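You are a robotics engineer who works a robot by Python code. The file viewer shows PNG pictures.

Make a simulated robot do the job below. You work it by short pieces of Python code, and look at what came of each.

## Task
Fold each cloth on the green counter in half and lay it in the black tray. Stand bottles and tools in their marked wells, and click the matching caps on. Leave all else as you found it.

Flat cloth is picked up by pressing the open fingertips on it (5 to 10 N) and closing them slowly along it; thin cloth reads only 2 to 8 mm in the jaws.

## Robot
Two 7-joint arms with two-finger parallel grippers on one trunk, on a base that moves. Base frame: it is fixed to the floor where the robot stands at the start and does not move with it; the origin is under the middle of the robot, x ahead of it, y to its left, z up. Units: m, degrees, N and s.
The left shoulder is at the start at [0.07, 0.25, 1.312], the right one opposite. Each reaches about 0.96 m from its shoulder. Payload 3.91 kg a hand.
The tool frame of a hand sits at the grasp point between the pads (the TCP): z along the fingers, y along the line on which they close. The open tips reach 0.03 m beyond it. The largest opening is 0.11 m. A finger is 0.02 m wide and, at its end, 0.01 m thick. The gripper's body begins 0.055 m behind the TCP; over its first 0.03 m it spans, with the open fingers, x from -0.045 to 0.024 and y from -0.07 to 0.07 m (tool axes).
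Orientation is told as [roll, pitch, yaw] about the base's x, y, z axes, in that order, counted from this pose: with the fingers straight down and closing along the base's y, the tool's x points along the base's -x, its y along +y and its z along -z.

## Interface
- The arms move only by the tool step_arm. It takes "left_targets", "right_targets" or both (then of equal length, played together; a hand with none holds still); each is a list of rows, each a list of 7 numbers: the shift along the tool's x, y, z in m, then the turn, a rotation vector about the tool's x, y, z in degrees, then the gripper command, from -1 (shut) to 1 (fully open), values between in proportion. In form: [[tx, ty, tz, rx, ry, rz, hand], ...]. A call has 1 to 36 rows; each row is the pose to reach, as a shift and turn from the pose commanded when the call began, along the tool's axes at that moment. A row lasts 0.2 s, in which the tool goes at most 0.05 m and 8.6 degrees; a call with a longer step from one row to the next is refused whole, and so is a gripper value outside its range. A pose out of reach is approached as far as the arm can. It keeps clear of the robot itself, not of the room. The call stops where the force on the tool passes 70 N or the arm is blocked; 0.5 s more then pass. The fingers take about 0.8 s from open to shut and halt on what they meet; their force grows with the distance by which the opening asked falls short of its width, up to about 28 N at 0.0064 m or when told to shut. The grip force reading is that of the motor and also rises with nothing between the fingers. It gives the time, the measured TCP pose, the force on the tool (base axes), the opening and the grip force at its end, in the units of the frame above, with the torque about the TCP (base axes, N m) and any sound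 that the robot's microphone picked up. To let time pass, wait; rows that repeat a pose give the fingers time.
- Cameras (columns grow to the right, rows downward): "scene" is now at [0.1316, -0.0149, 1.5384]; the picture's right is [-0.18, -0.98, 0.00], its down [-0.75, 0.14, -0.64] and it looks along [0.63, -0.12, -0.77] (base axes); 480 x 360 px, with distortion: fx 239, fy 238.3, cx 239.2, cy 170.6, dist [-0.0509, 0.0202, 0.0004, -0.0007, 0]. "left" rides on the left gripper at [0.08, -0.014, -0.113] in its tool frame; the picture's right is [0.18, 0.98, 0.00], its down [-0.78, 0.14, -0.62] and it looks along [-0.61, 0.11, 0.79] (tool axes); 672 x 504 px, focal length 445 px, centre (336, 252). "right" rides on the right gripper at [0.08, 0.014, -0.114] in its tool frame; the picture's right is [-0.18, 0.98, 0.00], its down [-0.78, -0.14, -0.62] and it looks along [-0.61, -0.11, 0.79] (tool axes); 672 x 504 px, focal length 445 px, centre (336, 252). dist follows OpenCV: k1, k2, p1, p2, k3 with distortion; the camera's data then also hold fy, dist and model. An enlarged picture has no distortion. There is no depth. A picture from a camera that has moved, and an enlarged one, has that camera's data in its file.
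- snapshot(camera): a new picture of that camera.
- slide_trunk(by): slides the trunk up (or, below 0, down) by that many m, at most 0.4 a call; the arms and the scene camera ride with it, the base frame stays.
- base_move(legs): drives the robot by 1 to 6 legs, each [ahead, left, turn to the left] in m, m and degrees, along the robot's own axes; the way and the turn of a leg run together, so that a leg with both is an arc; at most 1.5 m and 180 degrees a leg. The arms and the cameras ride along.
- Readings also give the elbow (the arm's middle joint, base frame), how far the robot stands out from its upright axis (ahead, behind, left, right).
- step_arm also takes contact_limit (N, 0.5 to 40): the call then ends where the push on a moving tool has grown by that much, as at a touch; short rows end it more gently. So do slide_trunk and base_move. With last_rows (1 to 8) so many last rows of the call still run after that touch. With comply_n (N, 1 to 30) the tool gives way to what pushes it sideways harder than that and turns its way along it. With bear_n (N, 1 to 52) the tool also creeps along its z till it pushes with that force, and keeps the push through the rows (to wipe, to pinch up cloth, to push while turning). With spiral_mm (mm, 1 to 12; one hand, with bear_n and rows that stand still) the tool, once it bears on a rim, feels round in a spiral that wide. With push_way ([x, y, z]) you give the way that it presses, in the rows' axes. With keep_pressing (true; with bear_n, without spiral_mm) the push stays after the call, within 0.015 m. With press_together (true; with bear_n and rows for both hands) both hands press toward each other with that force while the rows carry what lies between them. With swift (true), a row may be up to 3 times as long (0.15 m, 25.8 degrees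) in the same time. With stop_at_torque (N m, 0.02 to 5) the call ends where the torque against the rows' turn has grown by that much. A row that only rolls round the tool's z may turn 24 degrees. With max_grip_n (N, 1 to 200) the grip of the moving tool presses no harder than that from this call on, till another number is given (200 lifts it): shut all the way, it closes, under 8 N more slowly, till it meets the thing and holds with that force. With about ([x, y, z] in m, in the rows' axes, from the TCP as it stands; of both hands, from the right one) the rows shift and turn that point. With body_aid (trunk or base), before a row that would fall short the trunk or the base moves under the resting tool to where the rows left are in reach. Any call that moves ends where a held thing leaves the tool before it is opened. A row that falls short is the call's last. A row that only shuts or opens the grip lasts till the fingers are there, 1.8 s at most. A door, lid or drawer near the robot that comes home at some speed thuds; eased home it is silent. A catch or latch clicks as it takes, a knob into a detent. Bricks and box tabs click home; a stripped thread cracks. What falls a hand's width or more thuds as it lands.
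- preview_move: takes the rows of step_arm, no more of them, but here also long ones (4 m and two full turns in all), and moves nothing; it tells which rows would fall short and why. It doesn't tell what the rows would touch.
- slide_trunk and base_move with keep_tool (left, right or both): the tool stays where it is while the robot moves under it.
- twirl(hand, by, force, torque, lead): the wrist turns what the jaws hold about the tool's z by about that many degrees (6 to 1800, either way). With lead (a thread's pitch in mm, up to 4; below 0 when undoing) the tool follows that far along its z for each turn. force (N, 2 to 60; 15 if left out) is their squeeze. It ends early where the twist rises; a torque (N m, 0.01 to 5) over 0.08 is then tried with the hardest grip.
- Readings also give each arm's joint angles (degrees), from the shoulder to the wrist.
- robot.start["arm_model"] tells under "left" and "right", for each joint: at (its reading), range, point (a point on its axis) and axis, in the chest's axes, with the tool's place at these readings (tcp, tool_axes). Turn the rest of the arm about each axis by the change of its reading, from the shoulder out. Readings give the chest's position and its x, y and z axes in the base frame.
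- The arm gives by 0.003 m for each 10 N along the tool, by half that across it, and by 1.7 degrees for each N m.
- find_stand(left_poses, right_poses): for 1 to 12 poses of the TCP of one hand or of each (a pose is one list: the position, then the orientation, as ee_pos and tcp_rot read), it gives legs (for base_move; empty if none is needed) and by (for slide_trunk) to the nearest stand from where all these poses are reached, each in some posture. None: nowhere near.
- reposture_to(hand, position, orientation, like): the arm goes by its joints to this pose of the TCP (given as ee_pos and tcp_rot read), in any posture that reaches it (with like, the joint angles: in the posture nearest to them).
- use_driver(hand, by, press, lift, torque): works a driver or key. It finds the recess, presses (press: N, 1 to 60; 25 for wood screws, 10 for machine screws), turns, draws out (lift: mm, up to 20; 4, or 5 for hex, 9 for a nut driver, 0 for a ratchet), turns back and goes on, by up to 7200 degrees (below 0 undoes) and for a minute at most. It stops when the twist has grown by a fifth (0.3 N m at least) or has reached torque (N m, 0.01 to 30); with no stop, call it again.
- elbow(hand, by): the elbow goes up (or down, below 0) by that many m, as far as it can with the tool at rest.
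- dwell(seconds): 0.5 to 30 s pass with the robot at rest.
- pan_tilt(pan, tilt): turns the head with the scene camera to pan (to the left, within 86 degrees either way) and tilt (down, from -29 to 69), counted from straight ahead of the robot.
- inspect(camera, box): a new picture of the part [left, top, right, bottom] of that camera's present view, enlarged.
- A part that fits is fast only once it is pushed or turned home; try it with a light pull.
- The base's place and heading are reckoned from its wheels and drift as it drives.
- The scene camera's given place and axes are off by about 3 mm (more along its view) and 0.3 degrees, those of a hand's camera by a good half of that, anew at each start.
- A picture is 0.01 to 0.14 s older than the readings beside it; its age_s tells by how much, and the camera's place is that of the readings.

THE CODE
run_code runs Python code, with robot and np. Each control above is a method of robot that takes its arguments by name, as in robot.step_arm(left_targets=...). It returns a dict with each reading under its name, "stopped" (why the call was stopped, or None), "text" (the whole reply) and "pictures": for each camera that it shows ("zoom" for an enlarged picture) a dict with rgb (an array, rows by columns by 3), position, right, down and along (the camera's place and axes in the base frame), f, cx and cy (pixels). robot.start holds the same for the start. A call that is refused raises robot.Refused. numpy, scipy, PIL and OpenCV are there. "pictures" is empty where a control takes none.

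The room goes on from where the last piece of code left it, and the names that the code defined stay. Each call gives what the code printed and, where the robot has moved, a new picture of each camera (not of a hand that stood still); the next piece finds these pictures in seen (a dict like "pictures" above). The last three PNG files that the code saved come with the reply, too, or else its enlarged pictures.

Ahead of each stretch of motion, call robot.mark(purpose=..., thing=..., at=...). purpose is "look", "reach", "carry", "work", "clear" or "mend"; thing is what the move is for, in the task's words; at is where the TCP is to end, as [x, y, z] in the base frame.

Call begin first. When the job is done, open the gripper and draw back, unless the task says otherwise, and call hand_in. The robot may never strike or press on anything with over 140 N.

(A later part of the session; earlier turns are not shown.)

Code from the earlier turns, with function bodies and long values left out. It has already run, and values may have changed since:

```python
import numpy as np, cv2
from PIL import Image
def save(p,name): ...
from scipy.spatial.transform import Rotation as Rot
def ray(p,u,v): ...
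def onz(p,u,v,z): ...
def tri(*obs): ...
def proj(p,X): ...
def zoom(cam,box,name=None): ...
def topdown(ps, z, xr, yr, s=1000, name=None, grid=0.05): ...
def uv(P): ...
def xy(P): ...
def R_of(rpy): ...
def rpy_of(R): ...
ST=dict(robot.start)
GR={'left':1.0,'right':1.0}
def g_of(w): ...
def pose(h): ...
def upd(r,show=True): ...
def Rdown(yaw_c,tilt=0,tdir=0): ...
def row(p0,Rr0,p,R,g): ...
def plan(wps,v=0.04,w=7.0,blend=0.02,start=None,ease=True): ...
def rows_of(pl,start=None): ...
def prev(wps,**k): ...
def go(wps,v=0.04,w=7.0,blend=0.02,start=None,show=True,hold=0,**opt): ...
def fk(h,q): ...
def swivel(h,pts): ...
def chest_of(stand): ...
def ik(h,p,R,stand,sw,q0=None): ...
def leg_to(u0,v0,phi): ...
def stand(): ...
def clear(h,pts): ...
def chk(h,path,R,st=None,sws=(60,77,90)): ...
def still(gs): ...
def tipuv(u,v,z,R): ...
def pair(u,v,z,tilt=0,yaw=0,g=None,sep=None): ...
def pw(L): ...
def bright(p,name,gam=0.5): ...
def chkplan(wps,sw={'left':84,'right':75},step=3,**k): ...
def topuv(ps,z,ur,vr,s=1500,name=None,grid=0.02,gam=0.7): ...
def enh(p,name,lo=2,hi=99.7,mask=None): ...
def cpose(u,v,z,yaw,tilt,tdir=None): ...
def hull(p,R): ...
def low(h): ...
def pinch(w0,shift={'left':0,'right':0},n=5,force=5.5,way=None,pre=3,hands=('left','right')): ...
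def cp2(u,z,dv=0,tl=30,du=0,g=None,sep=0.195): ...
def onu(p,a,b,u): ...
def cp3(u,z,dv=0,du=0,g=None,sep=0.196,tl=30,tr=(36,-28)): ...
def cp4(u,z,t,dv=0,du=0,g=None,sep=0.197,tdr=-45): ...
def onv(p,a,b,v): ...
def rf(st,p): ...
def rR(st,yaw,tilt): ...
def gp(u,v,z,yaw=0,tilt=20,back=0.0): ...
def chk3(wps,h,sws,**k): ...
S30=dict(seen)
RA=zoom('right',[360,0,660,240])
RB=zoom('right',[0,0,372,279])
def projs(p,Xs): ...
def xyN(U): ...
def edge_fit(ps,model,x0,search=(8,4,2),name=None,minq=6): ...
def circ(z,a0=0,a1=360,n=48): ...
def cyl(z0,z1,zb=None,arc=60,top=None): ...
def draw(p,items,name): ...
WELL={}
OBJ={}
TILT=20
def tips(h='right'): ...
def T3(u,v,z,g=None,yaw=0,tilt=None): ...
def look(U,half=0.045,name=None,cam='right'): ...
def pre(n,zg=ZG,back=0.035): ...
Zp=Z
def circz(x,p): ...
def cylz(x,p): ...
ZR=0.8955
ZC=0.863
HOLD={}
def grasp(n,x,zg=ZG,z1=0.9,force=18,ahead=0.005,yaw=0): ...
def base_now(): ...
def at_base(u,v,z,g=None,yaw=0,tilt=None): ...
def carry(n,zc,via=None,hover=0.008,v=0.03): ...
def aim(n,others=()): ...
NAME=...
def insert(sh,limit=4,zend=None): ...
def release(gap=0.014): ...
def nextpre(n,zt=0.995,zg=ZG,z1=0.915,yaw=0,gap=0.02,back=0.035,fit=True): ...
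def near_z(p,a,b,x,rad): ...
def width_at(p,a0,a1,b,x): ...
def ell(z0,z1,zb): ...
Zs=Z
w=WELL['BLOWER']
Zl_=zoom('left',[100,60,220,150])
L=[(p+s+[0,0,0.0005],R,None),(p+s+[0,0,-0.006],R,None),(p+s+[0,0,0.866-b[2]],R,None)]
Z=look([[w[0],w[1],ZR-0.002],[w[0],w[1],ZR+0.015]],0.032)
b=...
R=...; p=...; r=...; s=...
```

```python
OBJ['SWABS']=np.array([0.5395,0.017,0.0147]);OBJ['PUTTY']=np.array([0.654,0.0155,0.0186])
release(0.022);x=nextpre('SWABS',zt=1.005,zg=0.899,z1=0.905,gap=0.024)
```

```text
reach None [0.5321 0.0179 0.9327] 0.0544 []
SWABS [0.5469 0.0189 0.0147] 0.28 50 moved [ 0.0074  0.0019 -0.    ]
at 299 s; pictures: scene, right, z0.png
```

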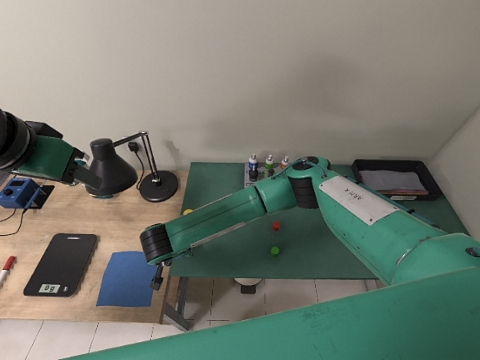

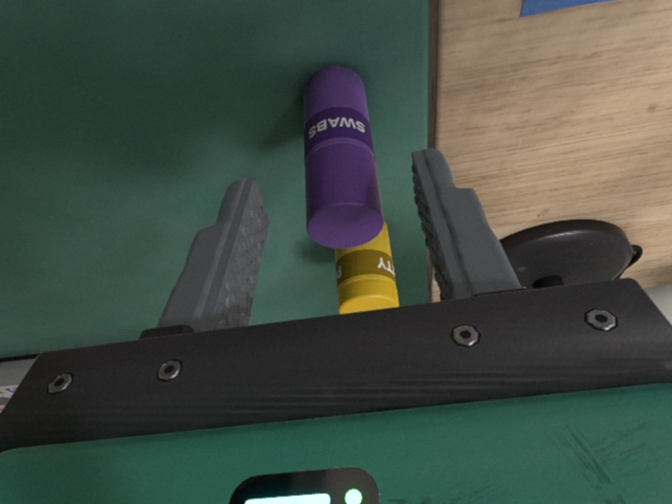

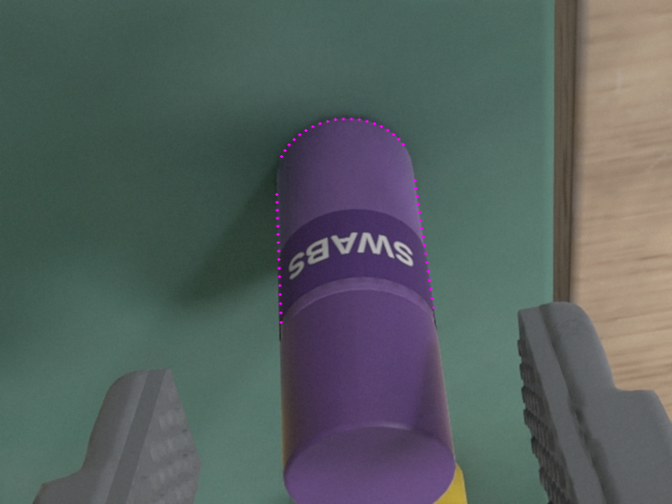

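```python
y=grasp('SWABS',x,zg=0.899,z1=0.893,ahead=0.003)
if abs(ST['right_width']-2*y[2])<0.004:
    b=base_now();WELL['SWABS'][:2]=[0.8442,-0.3464];w=WELL['SWABS']
    via=[at_base(b[0],b[1]-0.004,0.89),at_base(0.575,-0.05,0.922),at_base(0.755,-0.33,0.925),at_base(w[0]-0.006,w[1],0.917)]
    r=carry('SWABS',0.922,via=via,v=0.035);sh=aim('SWABS',('PUTTY',))
```

```text
grip None 0.0288 16.5 [0.9, 0.7, -0.2] [0.551  0.0193 0.8995]
held [0.5476 0.019  0.0147] 0.26 49 base in tool frame [ 0.0158 -0.0001  0.0631]
carry None 0.0288 16.0 [1.2, 0.7, 0.0] base [ 0.8432 -0.3485  0.9009] [0.4, -20.1, 11.5]
well seen [ 0.8443 -0.3465] 0.32 30 (map [ 0.8442 -0.3464] ) base seen [ 0.8429 -0.3485] 0.48 (reckoned [ 0.8432 -0.3485  0.9009] ) shift [0.0014 0.002 ]
  other PUTTY [ 0.8433 -0.4123  0.0194] [ 0.0009 -0.0009  0.0002] 0.73 48
at 306 s; pictures: scene, right, z0.png
```

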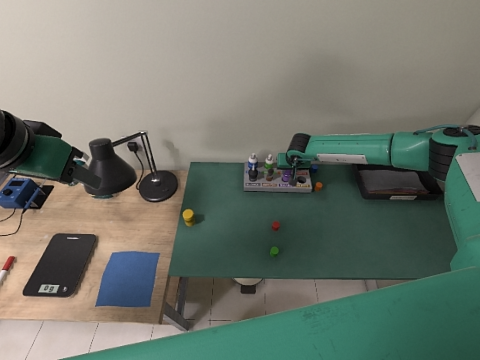

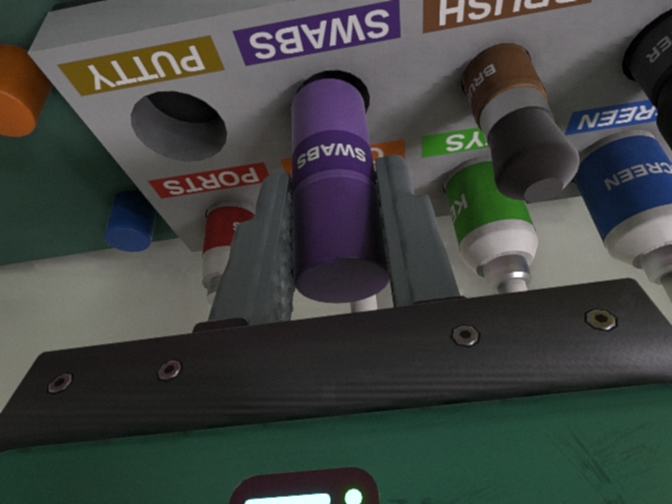

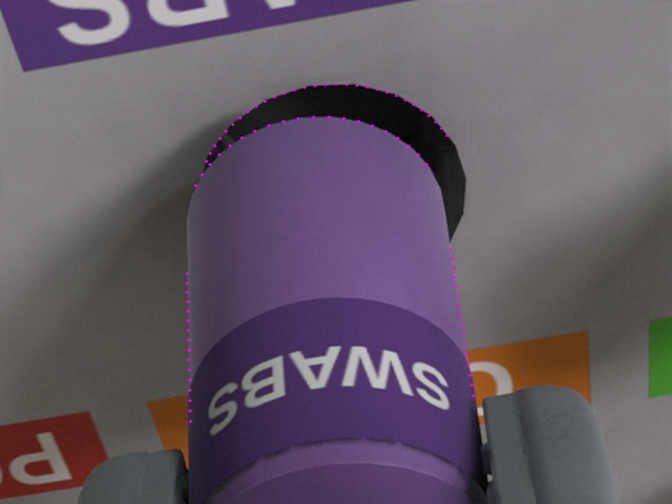

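```python
r=insert(sh)
if base_now()[2]<0.8715:
    OBJ['PUTTY']=np.array([0.661,0.0172,0.0186])
    release(0.014)
    t=tips();u,v,rr=OBJ['PUTTY'];g=g_of(2*rr+0.022);a=np.radians(TILT)
    robot.mark(purpose='reach',thing=NAME['PUTTY'],at=list(T3(u+0.003,v,0.898)[0]))
    L=[T3(t[0]-0.018,t[1],0.955),T3(0.77,-0.325,0.975),T3(u-0.01,v-0.05,0.965,g),T3(u-0.012,v,0.95,g),T3(u+0.003-0.035*np.sin(a),v,0.898+0.035*np.cos(a),g)]
    r=go({'right':L},v=[0.03,0.035,0.04,0.03,0.025],blend=0.012,show=False,hold=1);print(r['stopped'],tips())
    Z=look([[u,v,ZC],[u,v,0.92]]);m=cyl(0.868,0.898,ZC+0.0005);x,e,k=edge_fit([Z],m,OBJ['PUTTY'],search=(22,12,5,3));print(x,e,k);draw(Z,[(m,x)],'z0.png')
```

```text
insert stopped in row 10 (right hand): the force on the tool changed by as much as was asked; the commanded pose now lies on the row's line, as far along as the tool got base [ 0.8447 -0.3459  0.8696] F [1.8, 0.2, 0.5] w 0.0286 []
None [0.6514 0.0187 0.9313]
[0.6617 0.0178 0.0186] 0.2782981104437456 52
at 313 s; pictures: scene, right, z0.png
```

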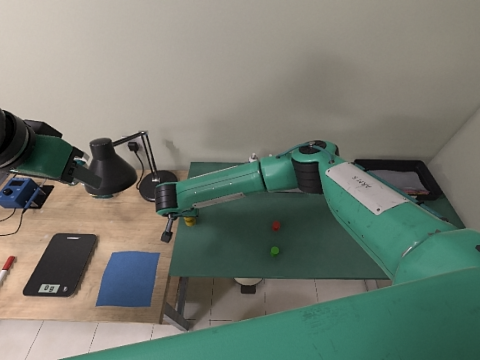

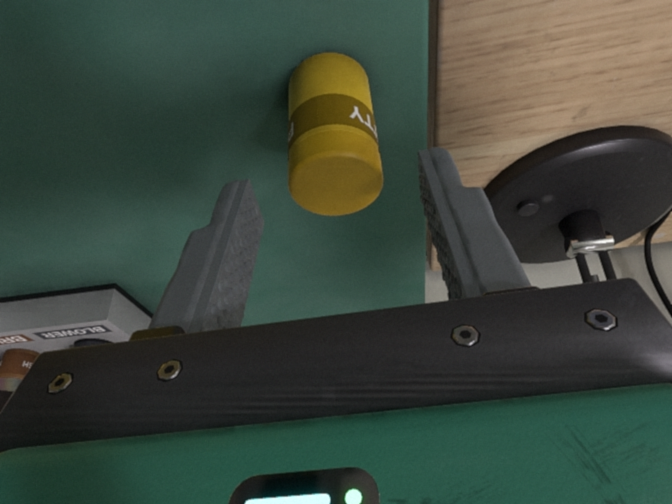

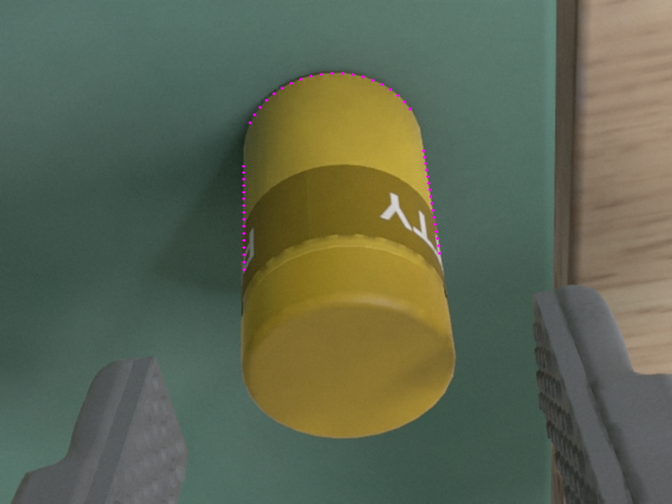

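```python
y=grasp('PUTTY',x,zg=0.898,z1=0.892,ahead=0.003)
if abs(ST['right_width']-2*y[2])<0.004:
    b=base_now();WELL['PUTTY'][:2]=[0.8433,-0.412];w=WELL['PUTTY']
    via=[at_base(b[0],b[1]-0.004,0.89),at_base(0.675,-0.05,0.922),at_base(0.765,-0.395,0.925),at_base(w[0]-0.006,w[1],0.917)]
    r=carry('PUTTY',0.922,via=via,v=0.035);sh=aim('PUTTY')
```

```text
grip None 0.0362 16.5 [1.6, 0.9, 0.7] [0.6652 0.0178 0.8982]
held [0.6627 0.0172 0.0187] 0.45 52 base in tool frame [ 0.0145 -0.0006  0.0621]
carry None 0.0362 16.1 [1.4, 0.9, -0.4] base [ 0.8441 -0.4122  0.9025] [0.0, -19.9, 12.1]
well seen [ 0.8429 -0.4121] 0.52 30 (map [ 0.8433 -0.412 ] ) base seen [ 0.8441 -0.4117] 0.39 (reckoned [ 0.8441 -0.4122  0.9025] ) shift [-0.0012 -0.0003]
at 320 s; pictures: scene, right, z0.png
```

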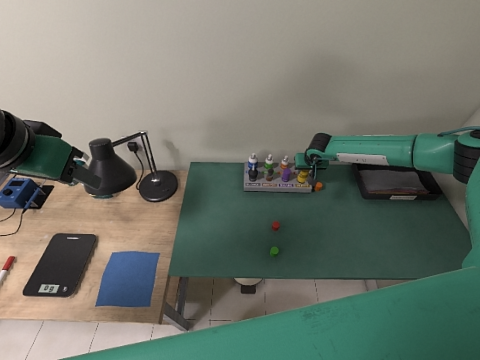

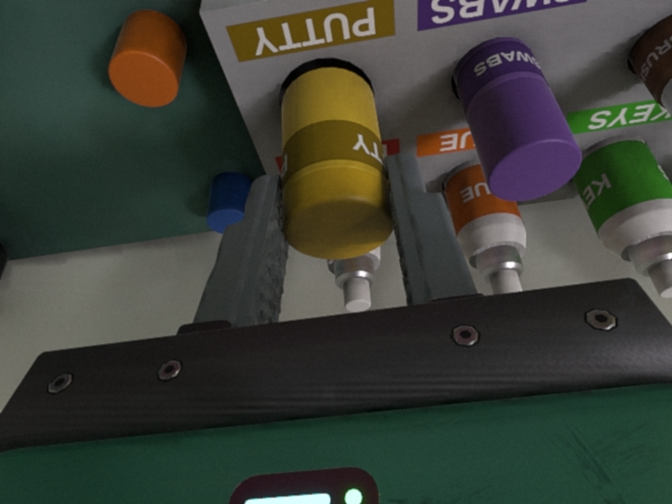

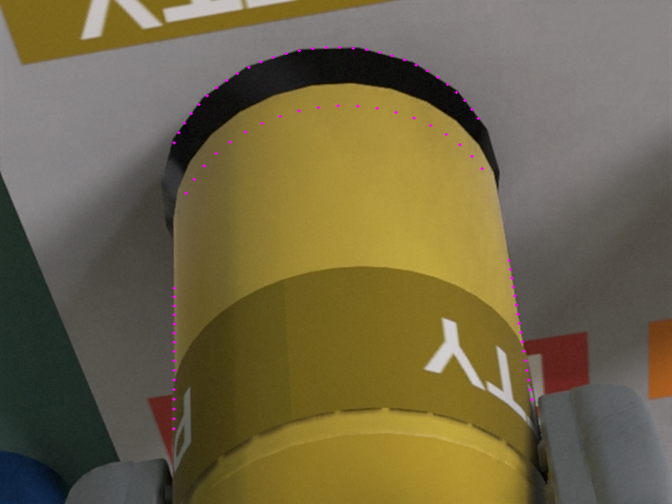

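```python
b=base_now();w=WELL['PUTTY'];Zj=look([[w[0],w[1],ZR-0.002],[w[0],w[1],ZR+0.066]],0.03)
mb=lambda x,p:circ(b[2]+0.0005,180-60,180+60,24)([x[0],x[1],0.0186],p)
xb,e,k=edge_fit([Zj],mb,b[:2]-[0.003,0],search=(10,5,3));print('foot',xb,e,k)
mt=lambda x,p:circ(b[2]+0.0585,-70,70,24)([x[0],x[1],0.0180],p)
xt,e,k=edge_fit([Zj],mt,b[:2],search=(16,8,3));print('top far edge',xt,e,k)
draw(Zj,[(mb,xb),(mt,xt)],'z0.png')
# same top model on the picture before the grasp
mt0=lambda x,p:circ(ZC+0.0585,-70,70,24)([x[0],x[1],0.0180],p)
print('before grasp: top',edge_fit([Z],mt0,x[:2],search=(16,8,3)),'foot',x)
```

```text
foot [ 0.8413 -0.4114] 0.2434976836748497 24
top far edge [ 0.843  -0.4115] 0.2552526209465513 24
before grasp: top (array([0.6651, 0.0173]), 0.37027458385149453, 24) foot [0.6617 0.0178 0.0186]
at 320 s; pictures: z0.png
```

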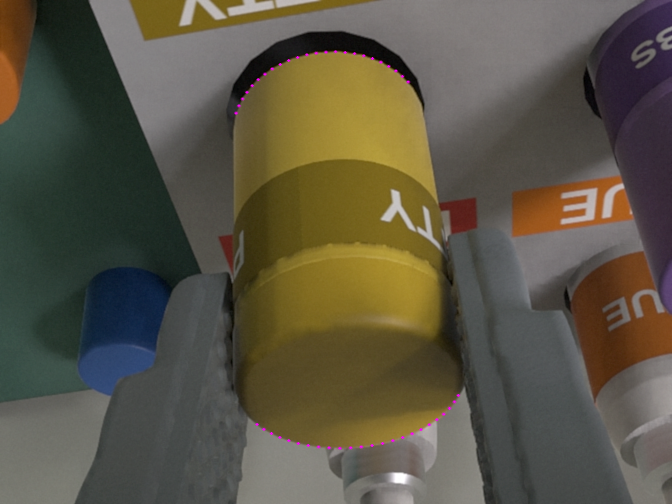

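```python
r0=0.0186
def arcz(a0,a1,r): return lambda y,p:circ(y[0],a0,a1,24)([x[0],x[1],r],p)
hl=edge_fit([Z],arcz(125,235,r0),[near_z(Z,340,165,x,r0)],search=(5,3))[0][0]-ZC
mt2=lambda y,p:circ(y[0],-85,85,30)([x[0],x[1],y[1]],p)
yt=edge_fit([Z],mt2,[ZC+0.060,0.0183],search=(12,6,3));print('label',hl,'top',yt);ht,rt=yt[0][0]-ZC,yt[0][1]
def jar(y,p):
    Rr=Rot.from_euler('y',y[3]*20).as_matrix();q=dict(p);out=[]
    for Lq in cyl(0.006,0.028)([y[0],y[1],r0],p)+circ(0.0005,120,240,24)([y[0],y[1],r0],p)+circ(hl,125,235,24)([y[0],y[1],r0],p)+circ(ht,-70,70,24)([y[0],y[1],rt],p):
        out.append((Lq-[y[0],y[1],0])@Rr.T+[y[0],y[1],y[2]])
    return out
for z0,u0 in((b[2],0.8413),(b[2]-0.0035,0.8437)):
    y,e,k=edge_fit([Zj],jar,[u0,-0.4115,z0,0],search=(10,5,3,3));print(y,'pitch deg',np.degrees(y[3]*20),e,k)
print('check on upright',edge_fit([Z],jar,[x[0],x[1],ZC,0],search=(5,3)))
draw(Zj,[(jar,y)],'z0.png')
```

```text
label 0.027599052914698108 top (array([0.9236, 0.0184]), 0.4921102482392733, 30)
[ 0.843  -0.4117  0.8996  0.0014] pitch deg 1.6399959708654823 0.2725065793989041 104
[ 0.843  -0.4117  0.8996  0.0014] pitch deg 1.6192925018213769 0.26834198810947574 104
check on upright (array([ 0.6616,  0.0178,  0.8631, -0.    ]), 0.2796545159854146, 104)
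at 320 s; pictures: z0.png
```

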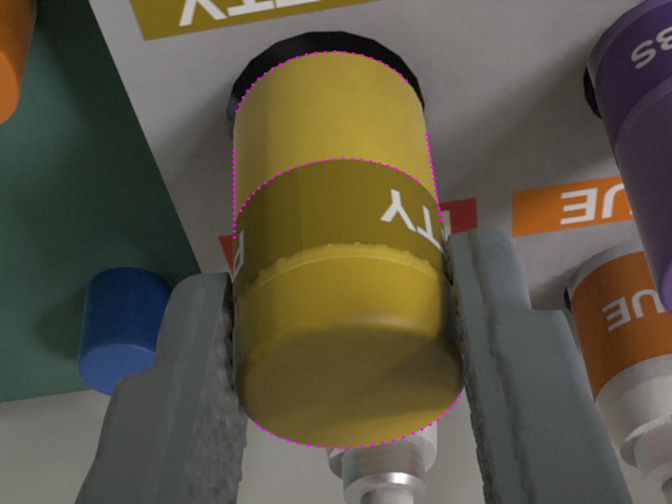

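```python
p,R=pose('right');HOLD['off']=R.T@(xy(y[:3])-p)
Rn=Rot.from_rotvec(xy([0,-1,0])*np.radians(1.6)).as_matrix()@R
def foot_to(u,v,z): return (xy([u,v,z])-Rn@HOLD['off'],Rn,None)
L=[foot_to(0.8432,-0.4121,0.8975),foot_to(0.8432,-0.4121,0.891),foot_to(0.8432,-0.4121,0.864)]
r=go({'right':L},v=[0.002,0.003,0.005],w=1.5,blend=0,show=False,contact_limit=4)
print(r['stopped'],base_now(),ST['right_ft_force'],ST['right_width'],ST['right_tcp_rot'])
S40=dict(right=robot.snapshot(camera='right')['pictures']['right'])
Zo=zoom('right',[20,0,280,195]);save(Zo,'z0.png')
```

```text
stopped in row 10 (right hand): the force on the tool changed by as much as was asked; the commanded pose now lies on the row's line, as far along as the tool got [ 0.8435 -0.4123  0.87  ] [2.2, 0.5, 0.7] 0.0362 [0.0, -21.5, 12.0]
at 323 s; pictures: scene, right, z0.png
```

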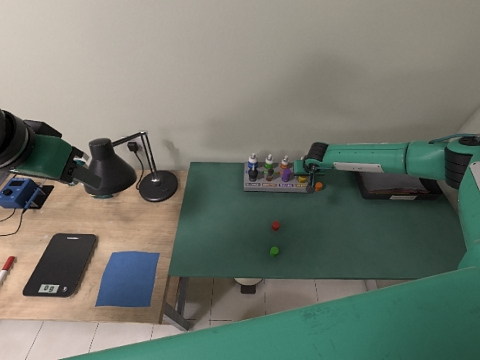

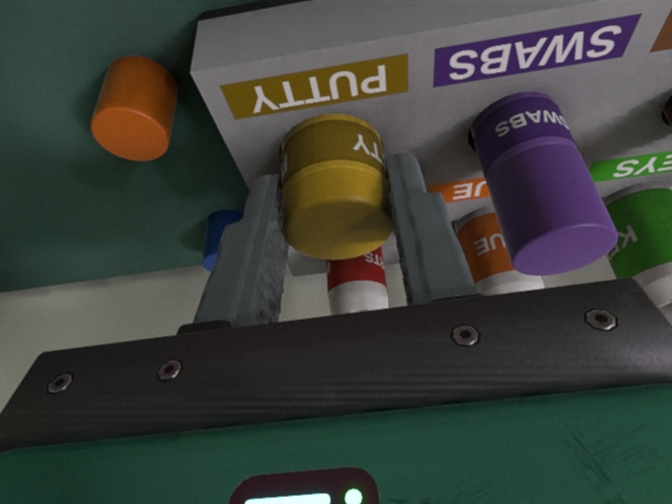

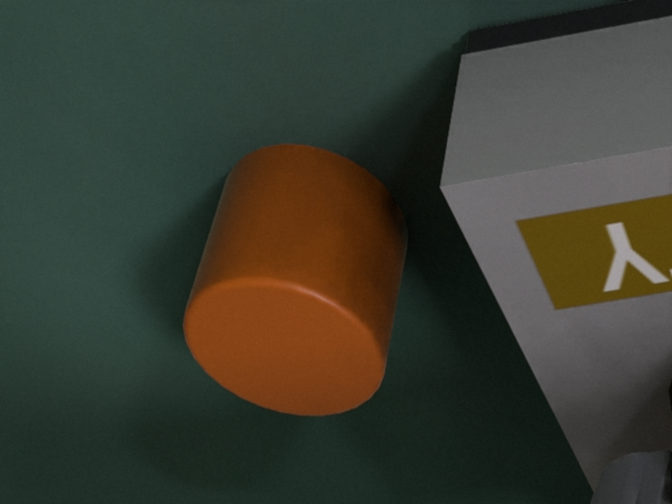

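```python
def capm(x,p):
    return cyl(ZC+0.005,x[3]-0.005,ZC+0.0003)(x[:3],p)+[a for a in circ(x[3]-0.0004,np.degrees(np.arctan2(*(x[:2]-uv(p['position'])[:2])[::-1]))-75,np.degrees(np.arctan2(*(x[:2]-uv(p['position'])[:2])[::-1]))+75,24)([x[0],x[1],x[2]-0.0005],p)]
P=uv(onz(Zo,285,347,0.897))
CAP={}
xo,e,k=edge_fit([Zo],capm,[P[0],P[1],0.0135,0.897],search=(20,10,5,3));CAP['orange']=xo;print('orange',xo,e,k);draw(Zo,[(capm,xo)],'z0.png')
print('rack FR foot',uv(onz(Zo,467,33,ZC)),'FR top',uv(onz(Zo,441,187,ZR)),'side top',uv(onz(Zo,580,452,ZR)))
P=uv(onz(RB,146,431,0.897));xb_,e,k=edge_fit([RB],capm,[P[0],P[1],0.0135,0.897],search=(6,3));CAP['blue']=xb_;print('blue',xb_,e,k)
# neck of the PORTS bottle as it stood on the counter
xp=np.array([0.7207,-0.2948])
print('body top',near_z(Zp,355,247,xp,0.0137),'collar r,z',width_at(Zp,308,411,352,xp),'ring',width_at(Zp,310,415,385,xp),'nozzle',width_at(Zp,333,402,440,xp))
print('collar foot',near_z(Zp,358,314,xp,0.0103),'collar top',near_z(Zp,360,353,xp,0.0103),'shoulder ring',near_z(Zp,357,301,xp,0.012))
Zn=Zp;Image.fromarray(Zp['rgb'][230:490,250:470]).resize((660,780),Image.LANCZOS).save('z1.png')
```

```text
orange [ 0.8262 -0.4845  0.0133  0.8878] 0.2720714756548328 60
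rack FR foot [ 0.8006 -0.4482  0.863 ] FR top [ 0.7995 -0.4479  0.8955] side top [ 0.8473 -0.4479  0.8955]
blue [ 0.9124 -0.477   0.0122  0.896 ] 0.4148698728212997 66
body top 0.9176408015103272 collar r,z (np.float64(0.009596784695164392), np.float64(0.9305911273073094)) ring (np.float64(0.009533251587941119), np.float64(0.9385238431422208)) nozzle (np.float64(0.006008909873330434), np.float64(0.9508813281909076))
collar foot 0.9308775725327569 collar top 0.9399420753947831 shoulder ring 0.9293984717940857
at 323 s; pictures: z0.png, z1.png
```

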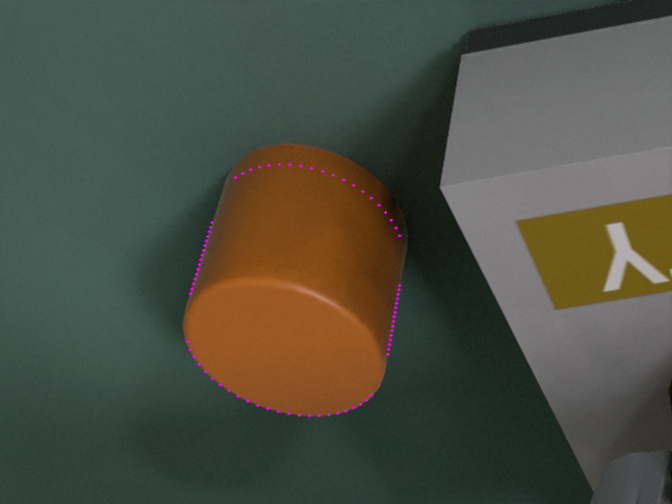

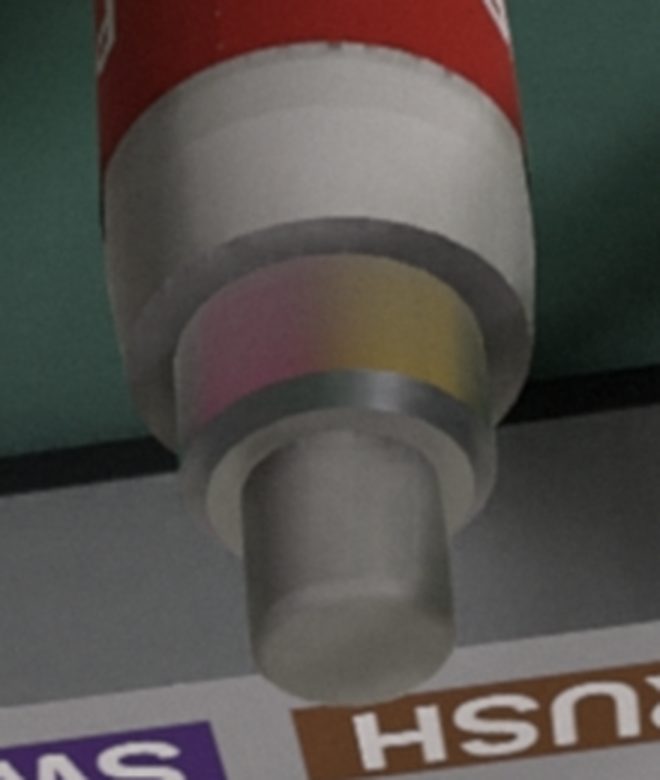

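```python
xo,e,k=edge_fit([Zo],capm,[0.8215,-0.4815,0.0128,0.892],search=(14,8,4,3));CAP['orange']=xo;print('orange',xo,e,k);draw(Zo,[(capm,xo)],'z1.png')
ZT=0.8745
def capgo(c,L0,gap=0.014):
    u,v,rr,_=CAP[c];g=g_of(2*rr+gap);a=np.radians(TILT)
    robot.mark(purpose='reach',thing=c+' cap',at=list(T3(u+0.002,v,ZT)[0]))
    L=[(p,R,g if gg is None else gg) for p,R,gg in L0]+[T3(u+0.002-0.032*np.sin(a),v,ZT+0.032*np.cos(a),g)]
    r=go({'right':L},v=[0.033]*len(L0)+[0.022],blend=0.012,show=False,hold=1);print('reach',r['stopped'],tips(),ST['right_width'],[l for l in r['text'].split('\n') if 'sound' in l or 'leant' in l])
    Z=look([[u,v,ZC],[u,v,0.895]],0.035);x,e,k=edge_fit([Z],capm,CAP[c],search=(30,16,8,4,3));print(c,x,round(e,2),k,'moved',x-CAP[c]);draw(Z,[(capm,x)],'z0.png');return x
if abs(xo[2]-0.0127)<0.0008:
    release(0.012);t=tips()
    xc=capgo('orange',[T3(t[0]-0.012,t[1],0.945,GR['right']),T3(0.815,-0.455,0.955),T3(0.805,xo[1],0.935)])
```

```text
orange [ 0.823  -0.4818  0.0129  0.8916] 0.23310698235060062 75
reach None [ 0.8137 -0.4825  0.9049] 0.0394 []
orange [ 0.8233 -0.4822  0.0129  0.8915] 0.25 76 moved [ 0.0003 -0.0004  0.     -0.    ]
at 325 s; pictures: scene, right, z1.png, z0.png
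```

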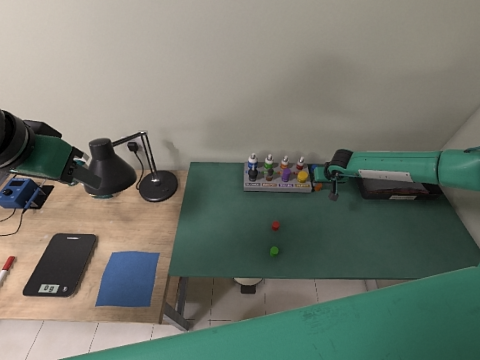

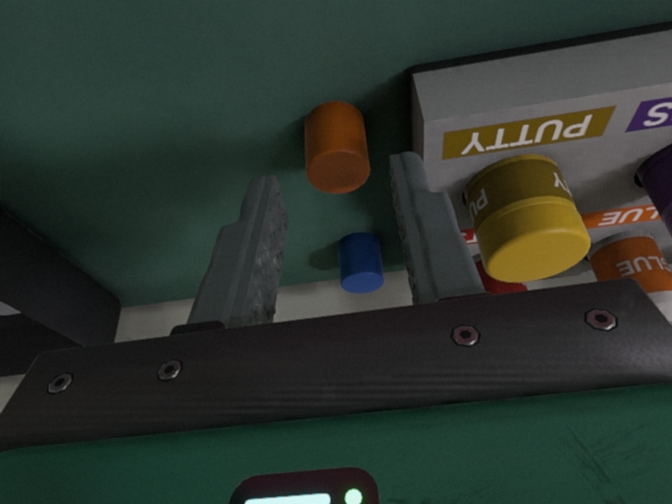

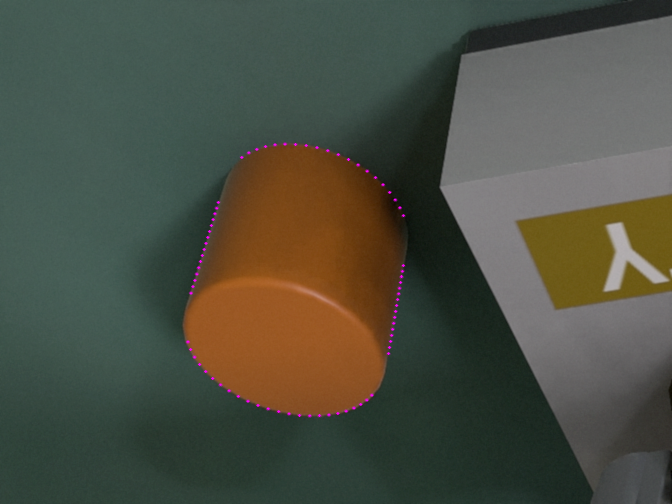

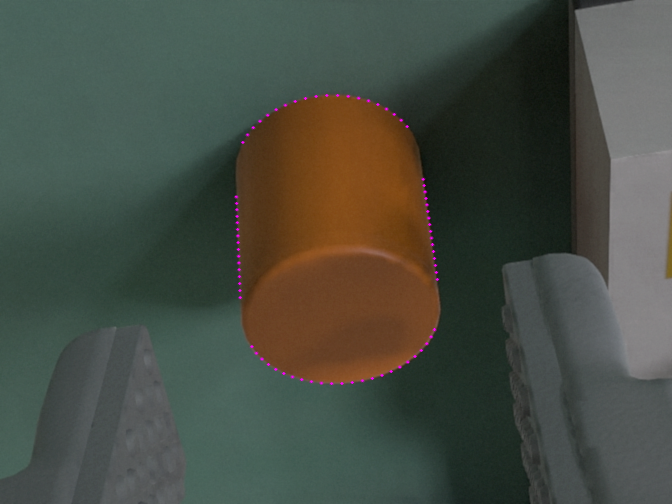

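```python
def capgrasp(c,x,narrow=None,dv=0.0,yaw=0):
    u,v,rr,zt=x;g=None if narrow is None else g_of(narrow);a=np.radians(TILT)
    r=go({'right':[T3(u+0.003-0.018*np.sin(a),v+dv,ZT+0.018*np.cos(a)+0.004,g),T3(u+0.003,v+dv,ZT,g)]},v=0.009,blend=0.003,show=False)
    assert not r['stopped'],r['stopped']
    r=upd(robot.step_arm(right_targets=still([-1,-1]),max_grip_n=200),False);GR['right']=-1
    print('grip',r['stopped'],ST['right_width'],ST['right_finger_force'],ST['right_ft_force'],tips(),ST['right_tcp_rot'])
    HOLD.update(n=c,r=rr,h=zt-ZC);return capfit([u,v+dv,ZC],'z0.png',fixz=True)
def capmodel(y,p):
    """y: rim centre u,v,z and pitch/20"""
    Rr=Rot.from_euler('y',y[3]*20).as_matrix();rr,h=HOLD['r'],HOLD['h'];out=[]
    for Lq in cyl(0.002,0.008)([y[0],y[1],rr],p)+circ(0.0003,122,238,24)([y[0],y[1],rr],p)+circ(h-0.0004,-62,62,24)([y[0],y[1],rr-0.0005],p):
        out.append((Lq-[y[0],y[1],0])@Rr.T+[y[0],y[1],y[2]])
    return out
def capfit(b,name=None,fixz=False,search=(14,8,4,3),store=True):
    Z=look([[b[0],b[1],b[2]-0.004],[b[0],b[1],b[2]+0.036]],0.026)
    m=lambda y,p:capmodel([y[0],y[1],b[2],y[2]],p)
    y,e,k=edge_fit([Z],m,[b[0],b[1],0],search=search);y=np.array([y[0],y[1],b[2],y[2]])
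    if name: draw(Z,[(capmodel,y)],name)
    print('cap rim',y[:3],'pitch %.2f'%np.degrees(y[3]*20),round(e,2),k)
    if store:
        p,R=pose('right');HOLD['off']=R.T@(xy(y[:3])-p);HOLD['ax']=R.T@xy(Rot.from_euler('y',y[3]*20).apply([0,0,1]))
    return y
NAME.update(orange='orange cap',blue='blue cap',red='red cap',green='green cap')
y=capgrasp('orange',xc,narrow=0.0325,dv=-0.0008)
```

```text
grip None 0.024 28.1 [1.6, 0.8, 0.2] [ 0.8263 -0.4821  0.874 ] [0.1, -19.9, 11.8]
cap rim [ 0.8237 -0.4822  0.863 ] pitch 0.85 1.13 80
at 328 s; pictures: scene, right, z0.png
```

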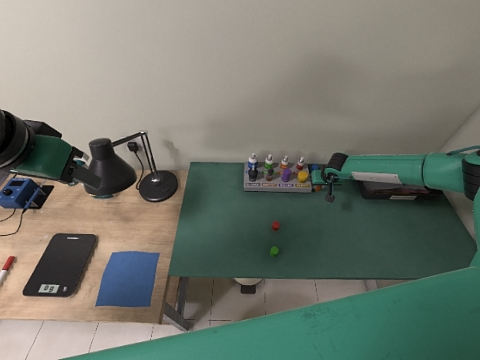

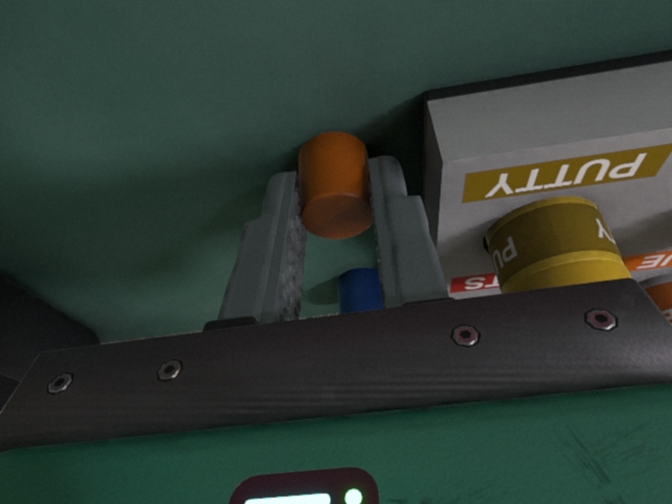

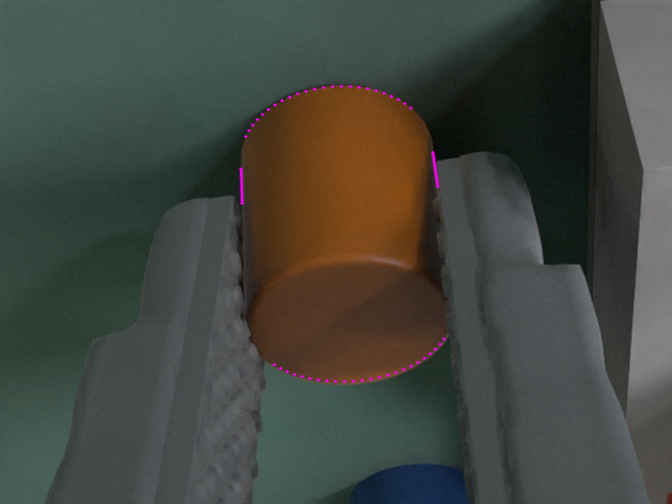

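```python
def capcarry(bn,L,zh):
    w=WELL[bn];robot.mark(purpose='carry',thing=NAME[HOLD['n']]+' to the '+NAME[bn],at=list(at_base(w[0],w[1],zh-0.032)[0]))
    r=go({'right':L+[at_base(w[0],w[1],zh)]},v=[0.03]*len(L)+[0.018],blend=0.012,show=False,hold=1)
    print('carry',r['stopped'],ST['right_width'],ST['right_finger_force'],ST['right_ft_force'],'rim',base_now(),ST['right_tcp_rot']);return r
b=base_now();WELL['GLUE'][:2]=[0.9087,-0.348]
r=capcarry('GLUE',[at_base(b[0],b[1]-0.002,0.93),at_base(0.84,-0.46,0.975),at_base(0.885,-0.375,0.992),at_base(0.906,-0.35,0.99)],0.977)
Zn=look([[0.9087,-0.348,0.925],[0.9087,-0.348,0.99]],0.022);bright(Zn,'z0.png',0.75)
```

```text
carry None 0.024 28.1 [1.5, 1.0, 0.0] rim [ 0.9091 -0.3483  0.9766] [0.1, -19.9, 11.8]
at 330 s; pictures: scene, right, z0.png
```

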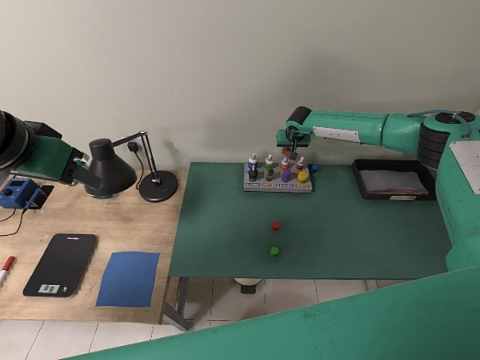

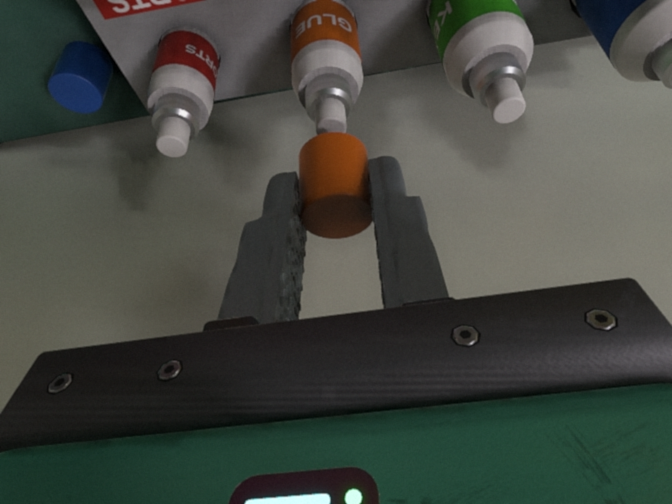

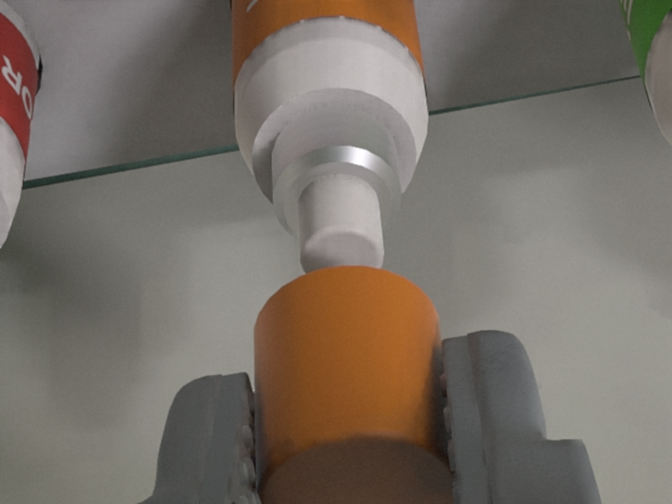

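```python
NH={}
NH['GLUE']=width_at(RA,107,135,475,np.array([0.8861,-0.1414]))[1]-0.8625
NH['SCREEN']=width_at(RA,450,494,245,np.array([0.7837,-0.0379]))[1]-0.8625
NH['PORTS']=0.952-ZC
print(NH)
S41=dict(seen)
for n,px in(('GLUE',None),('PORTS',(172,146))):
    z=0.869+NH[n]
    P=uv(onz(Zn,342,249,z)) if px is None else uv(onz(S41['right'],*px,z))
    print(n,'nozzle top at',P,'well',WELL[n][:2])
print('KEYS top height if on its axis',width_at(S41['right'],495,526,108,np.array([0.9095,-0.282])))
xg=np.array([0.909,-0.348])
print('GLUE: label top',near_z(Zn,333,17,xg,0.0153),'shoulder',near_z(Zn,335,89,xg,0.0125),'collar top',near_z(Zn,339,147,xg,0.0096),width_at(Zn,273,402,195,xg),'nozzle',width_at(Zn,301,384,249,xg))
print('on counter: GLUE label top',near_z(RA,100,384,np.array([0.8861,-0.1414]),0.0153))
y=capfit(base_now(),'z1.png',search=(8,4,3),store=False)
```

```text
{'GLUE': np.float64(0.09488815179946275), 'SCREEN': np.float64(0.1043924466639986), 'PORTS': 0.08899999999999997}
GLUE nozzle top at [ 0.9052 -0.347   0.9639] well [ 0.9087 -0.348 ]
PORTS nozzle top at [ 0.9063 -0.4129  0.958 ] well [ 0.9064 -0.4126]
KEYS top height if on its axis (np.float64(0.005725347653166811), np.float64(0.9672225186565794))
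GLUE: label top 0.9263661876457862 shoulder 0.939779251290071 collar top 0.9490711765834214 (np.float64(0.009745755211279978), np.float64(0.947800563330891)) nozzle (np.float64(0.006053268663200835), np.float64(0.9596111371343445))
on counter: GLUE label top 0.9219028929660711
cap rim [ 0.9091 -0.3479  0.9766] pitch 0.67 0.66 79
at 330 s; pictures: z1.png
```

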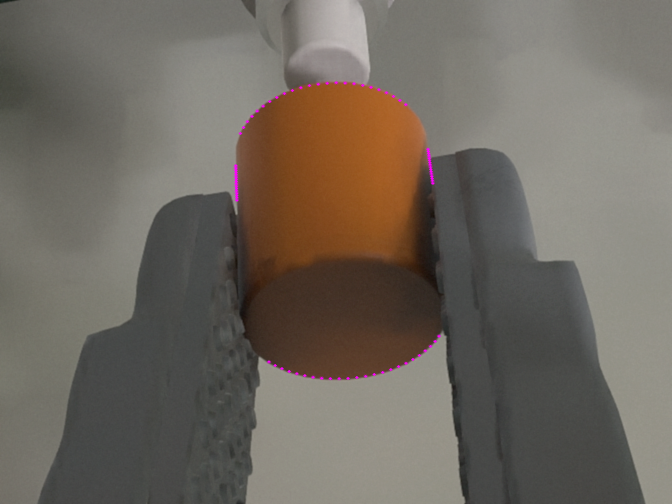

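```python
def snd(r): return [l for l in r['text'].split('\n') if any(k in l.lower() for k in('sound','click','leant','heard','thud','crack'))]
def capdown(sh,zend,limit=4):
    p,R=pose('right');b=base_now();s=xy([sh[0],sh[1],0])
    robot.mark(purpose='work',thing=NAME[HOLD['n']],at=list(p+s+[0,0,zend-b[2]]))
    L=[(p+s+[0,0,-0.010],R,None),(p+s+[0,0,zend-b[2]],R,None)]
    r=go({'right':L},v=[0.005,0.003],blend=0,show=False,contact_limit=limit)
    print('down',r['stopped'],'rim',base_now(),'F',ST['right_ft_force'],'T',ST['right_torque'],'w',ST['right_width'],snd(r));return r
r=capdown([-0.002,0.0007],0.938)
b=base_now();Zn=look([[b[0],b[1],0.925],[b[0],b[1],0.985]],0.022);bright(Zn,'z0.png',0.75)
```

```text
down stopped in row 12 (right hand): the force on the tool changed by as much as was asked; the commanded pose now lies on the row's line, as far along as the tool got rim [ 0.908  -0.3467  0.9431] F [1.5, 0.6, 0.9] T [-0.14, 0.18, -0.03] w 0.024 []
at 333 s; pictures: scene, right, z0.png
```

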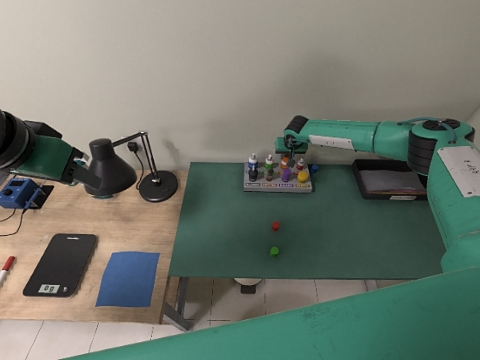

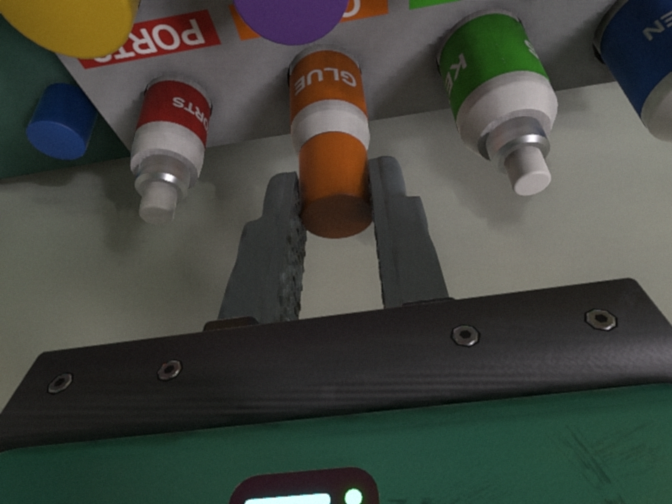

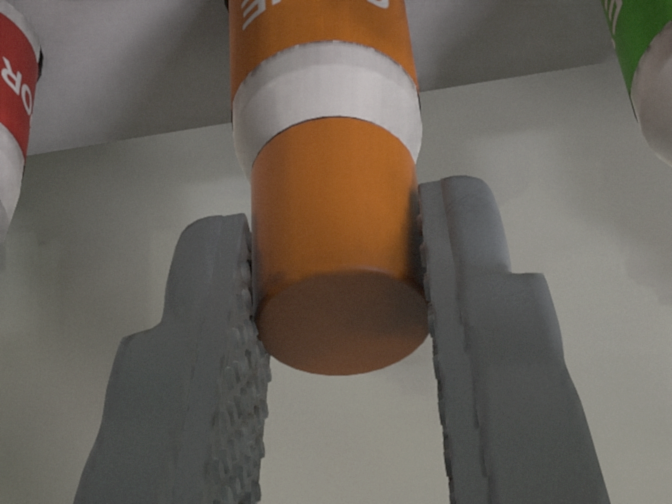

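```python
import inspect as _i
Z0=look([[0.908,-0.3467,0.935],[0.908,-0.3467,0.972]],0.03,'z1.png')
p,R=pose('right');b0=base_now();print(b0)
robot.mark(purpose='work',thing='orange cap: press home on the GLUE bottle',at=list(p+[0,0,-0.005]))
d=R.T@np.array([0,0,-1.0]);print(d)
r=robot.step_arm(right_targets=still([-1]*6),bear_n=22,push_way=[float(a) for a in d]);upd(r)
print(base_now(),snd(r))
Z1=look([[0.908,-0.3467,0.935],[0.908,-0.3467,0.972]],0.03,'z2.png')
```

```text
[ 0.908  -0.3467  0.9431]
[ 0.3404 -0.0016  0.9403]
t 334.6 stopped: None
  left p [0.4419 0.205  1.36  ] uv [0.4745 0.1103] rot [0.2, -20.2, 3.4] F [0.3, 0.1, -0.5] w 0.0488 gf 0.0 elb_uv [0.2957 0.4419 1.4002] q [80.2, 55.0, -55.5, 139.4, 88.1, -102.2, 60.2]
  right p [ 0.9523 -0.1548  0.9807] uv [ 0.9005 -0.3463] rot [-0.1, -20.3, 11.7] F [1.1, -1.2, 21.4] w 0.024 gf 28.5 elb_uv [ 0.5824 -0.5619  1.328 ] q [73.0, 36.6, -103.3, 66.3, -112.3, 49.7, -125.4]
   ["right joints allow a turn about the tool's z of: [330.0, -50.0]", 'heard: snap', 'stops so far: 1']
[ 0.9085 -0.3465  0.9416] ['heard: snap']
at 335 s; pictures: scene, z1.png, z2.png
```

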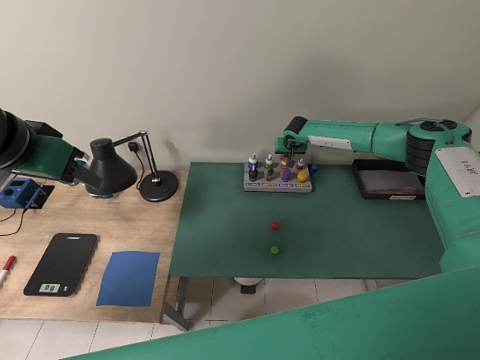

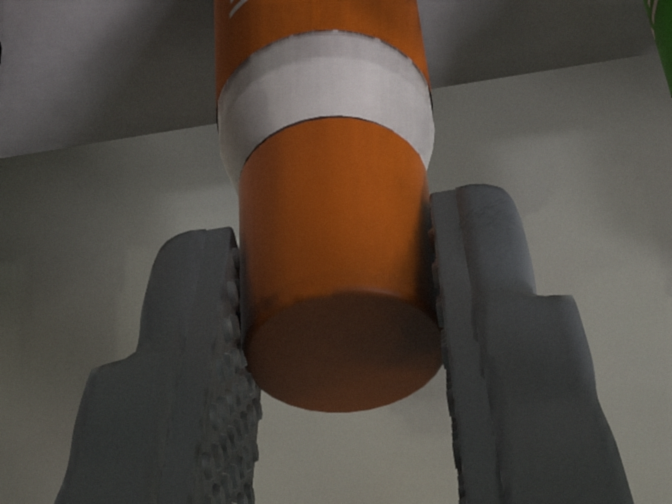

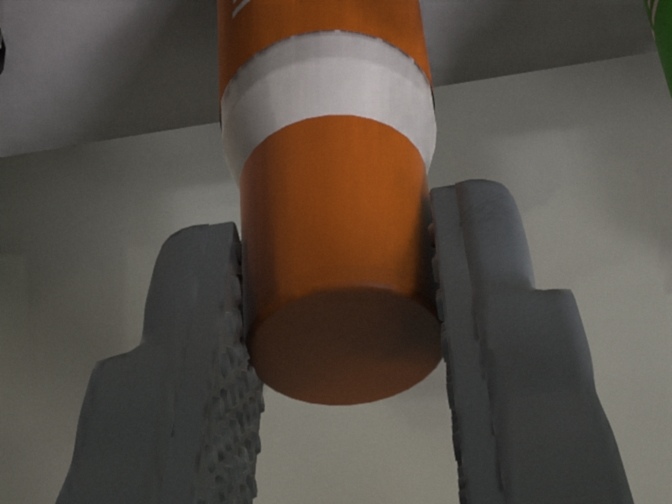

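```python
p,R=pose('right');P_seat=p.copy();R_seat=R.copy()
box0=None
S0=robot.snapshot(camera='right')['pictures']['right']
robot.mark(purpose='work',thing='orange cap: light pull to check',at=list(p+[0,0,0.008]))
r=go({'right':[(p+[0,0,0.008],R,None)]},v=0.004,blend=0,show=False,hold=2)
print(r['stopped'],base_now(),ST['right_ft_force'],snd(r))
Z1=look([base_now()+[0,0,-0.008],base_now()+[0,0,0.03]],0.045,'z2.png')
```

```text
None [ 0.9085 -0.3467  0.9416] [1.5, 0.5, 7.7] []
at 336 s; pictures: scene, z2.png
```

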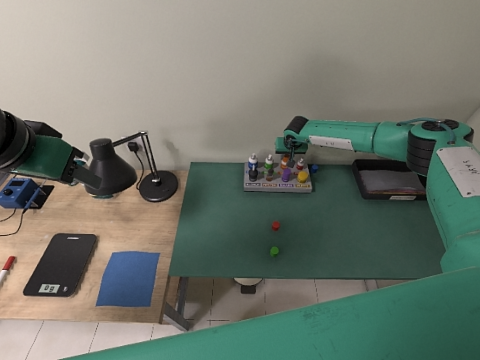

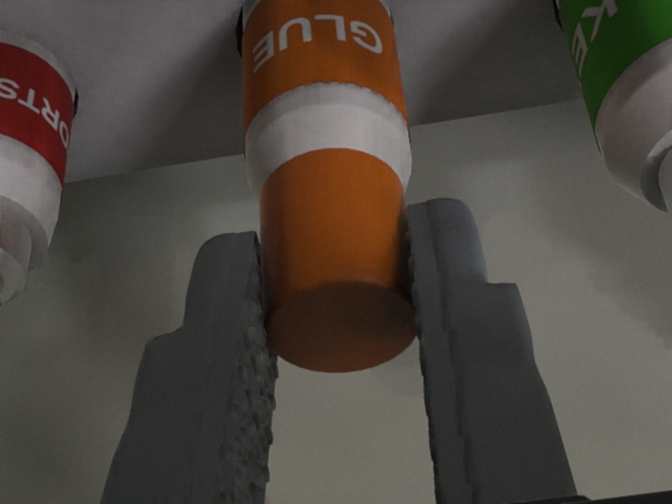

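```python
p,R=pose('right')
r=go({'right':[(p+[0,0,0.009],R,None)]},v=0.004,blend=0,show=False,hold=2)
print(r['stopped'],base_now(),ST['right_ft_force'],snd(r))
Z1=look([base_now()+[0,0,-0.008],base_now()+[0,0,0.03]],0.045,'z2.png')
```

```text
None [ 0.9079 -0.3472  0.9464] [3.0, 1.0, -0.1] []
at 337 s; pictures: scene, right, z2.png
```

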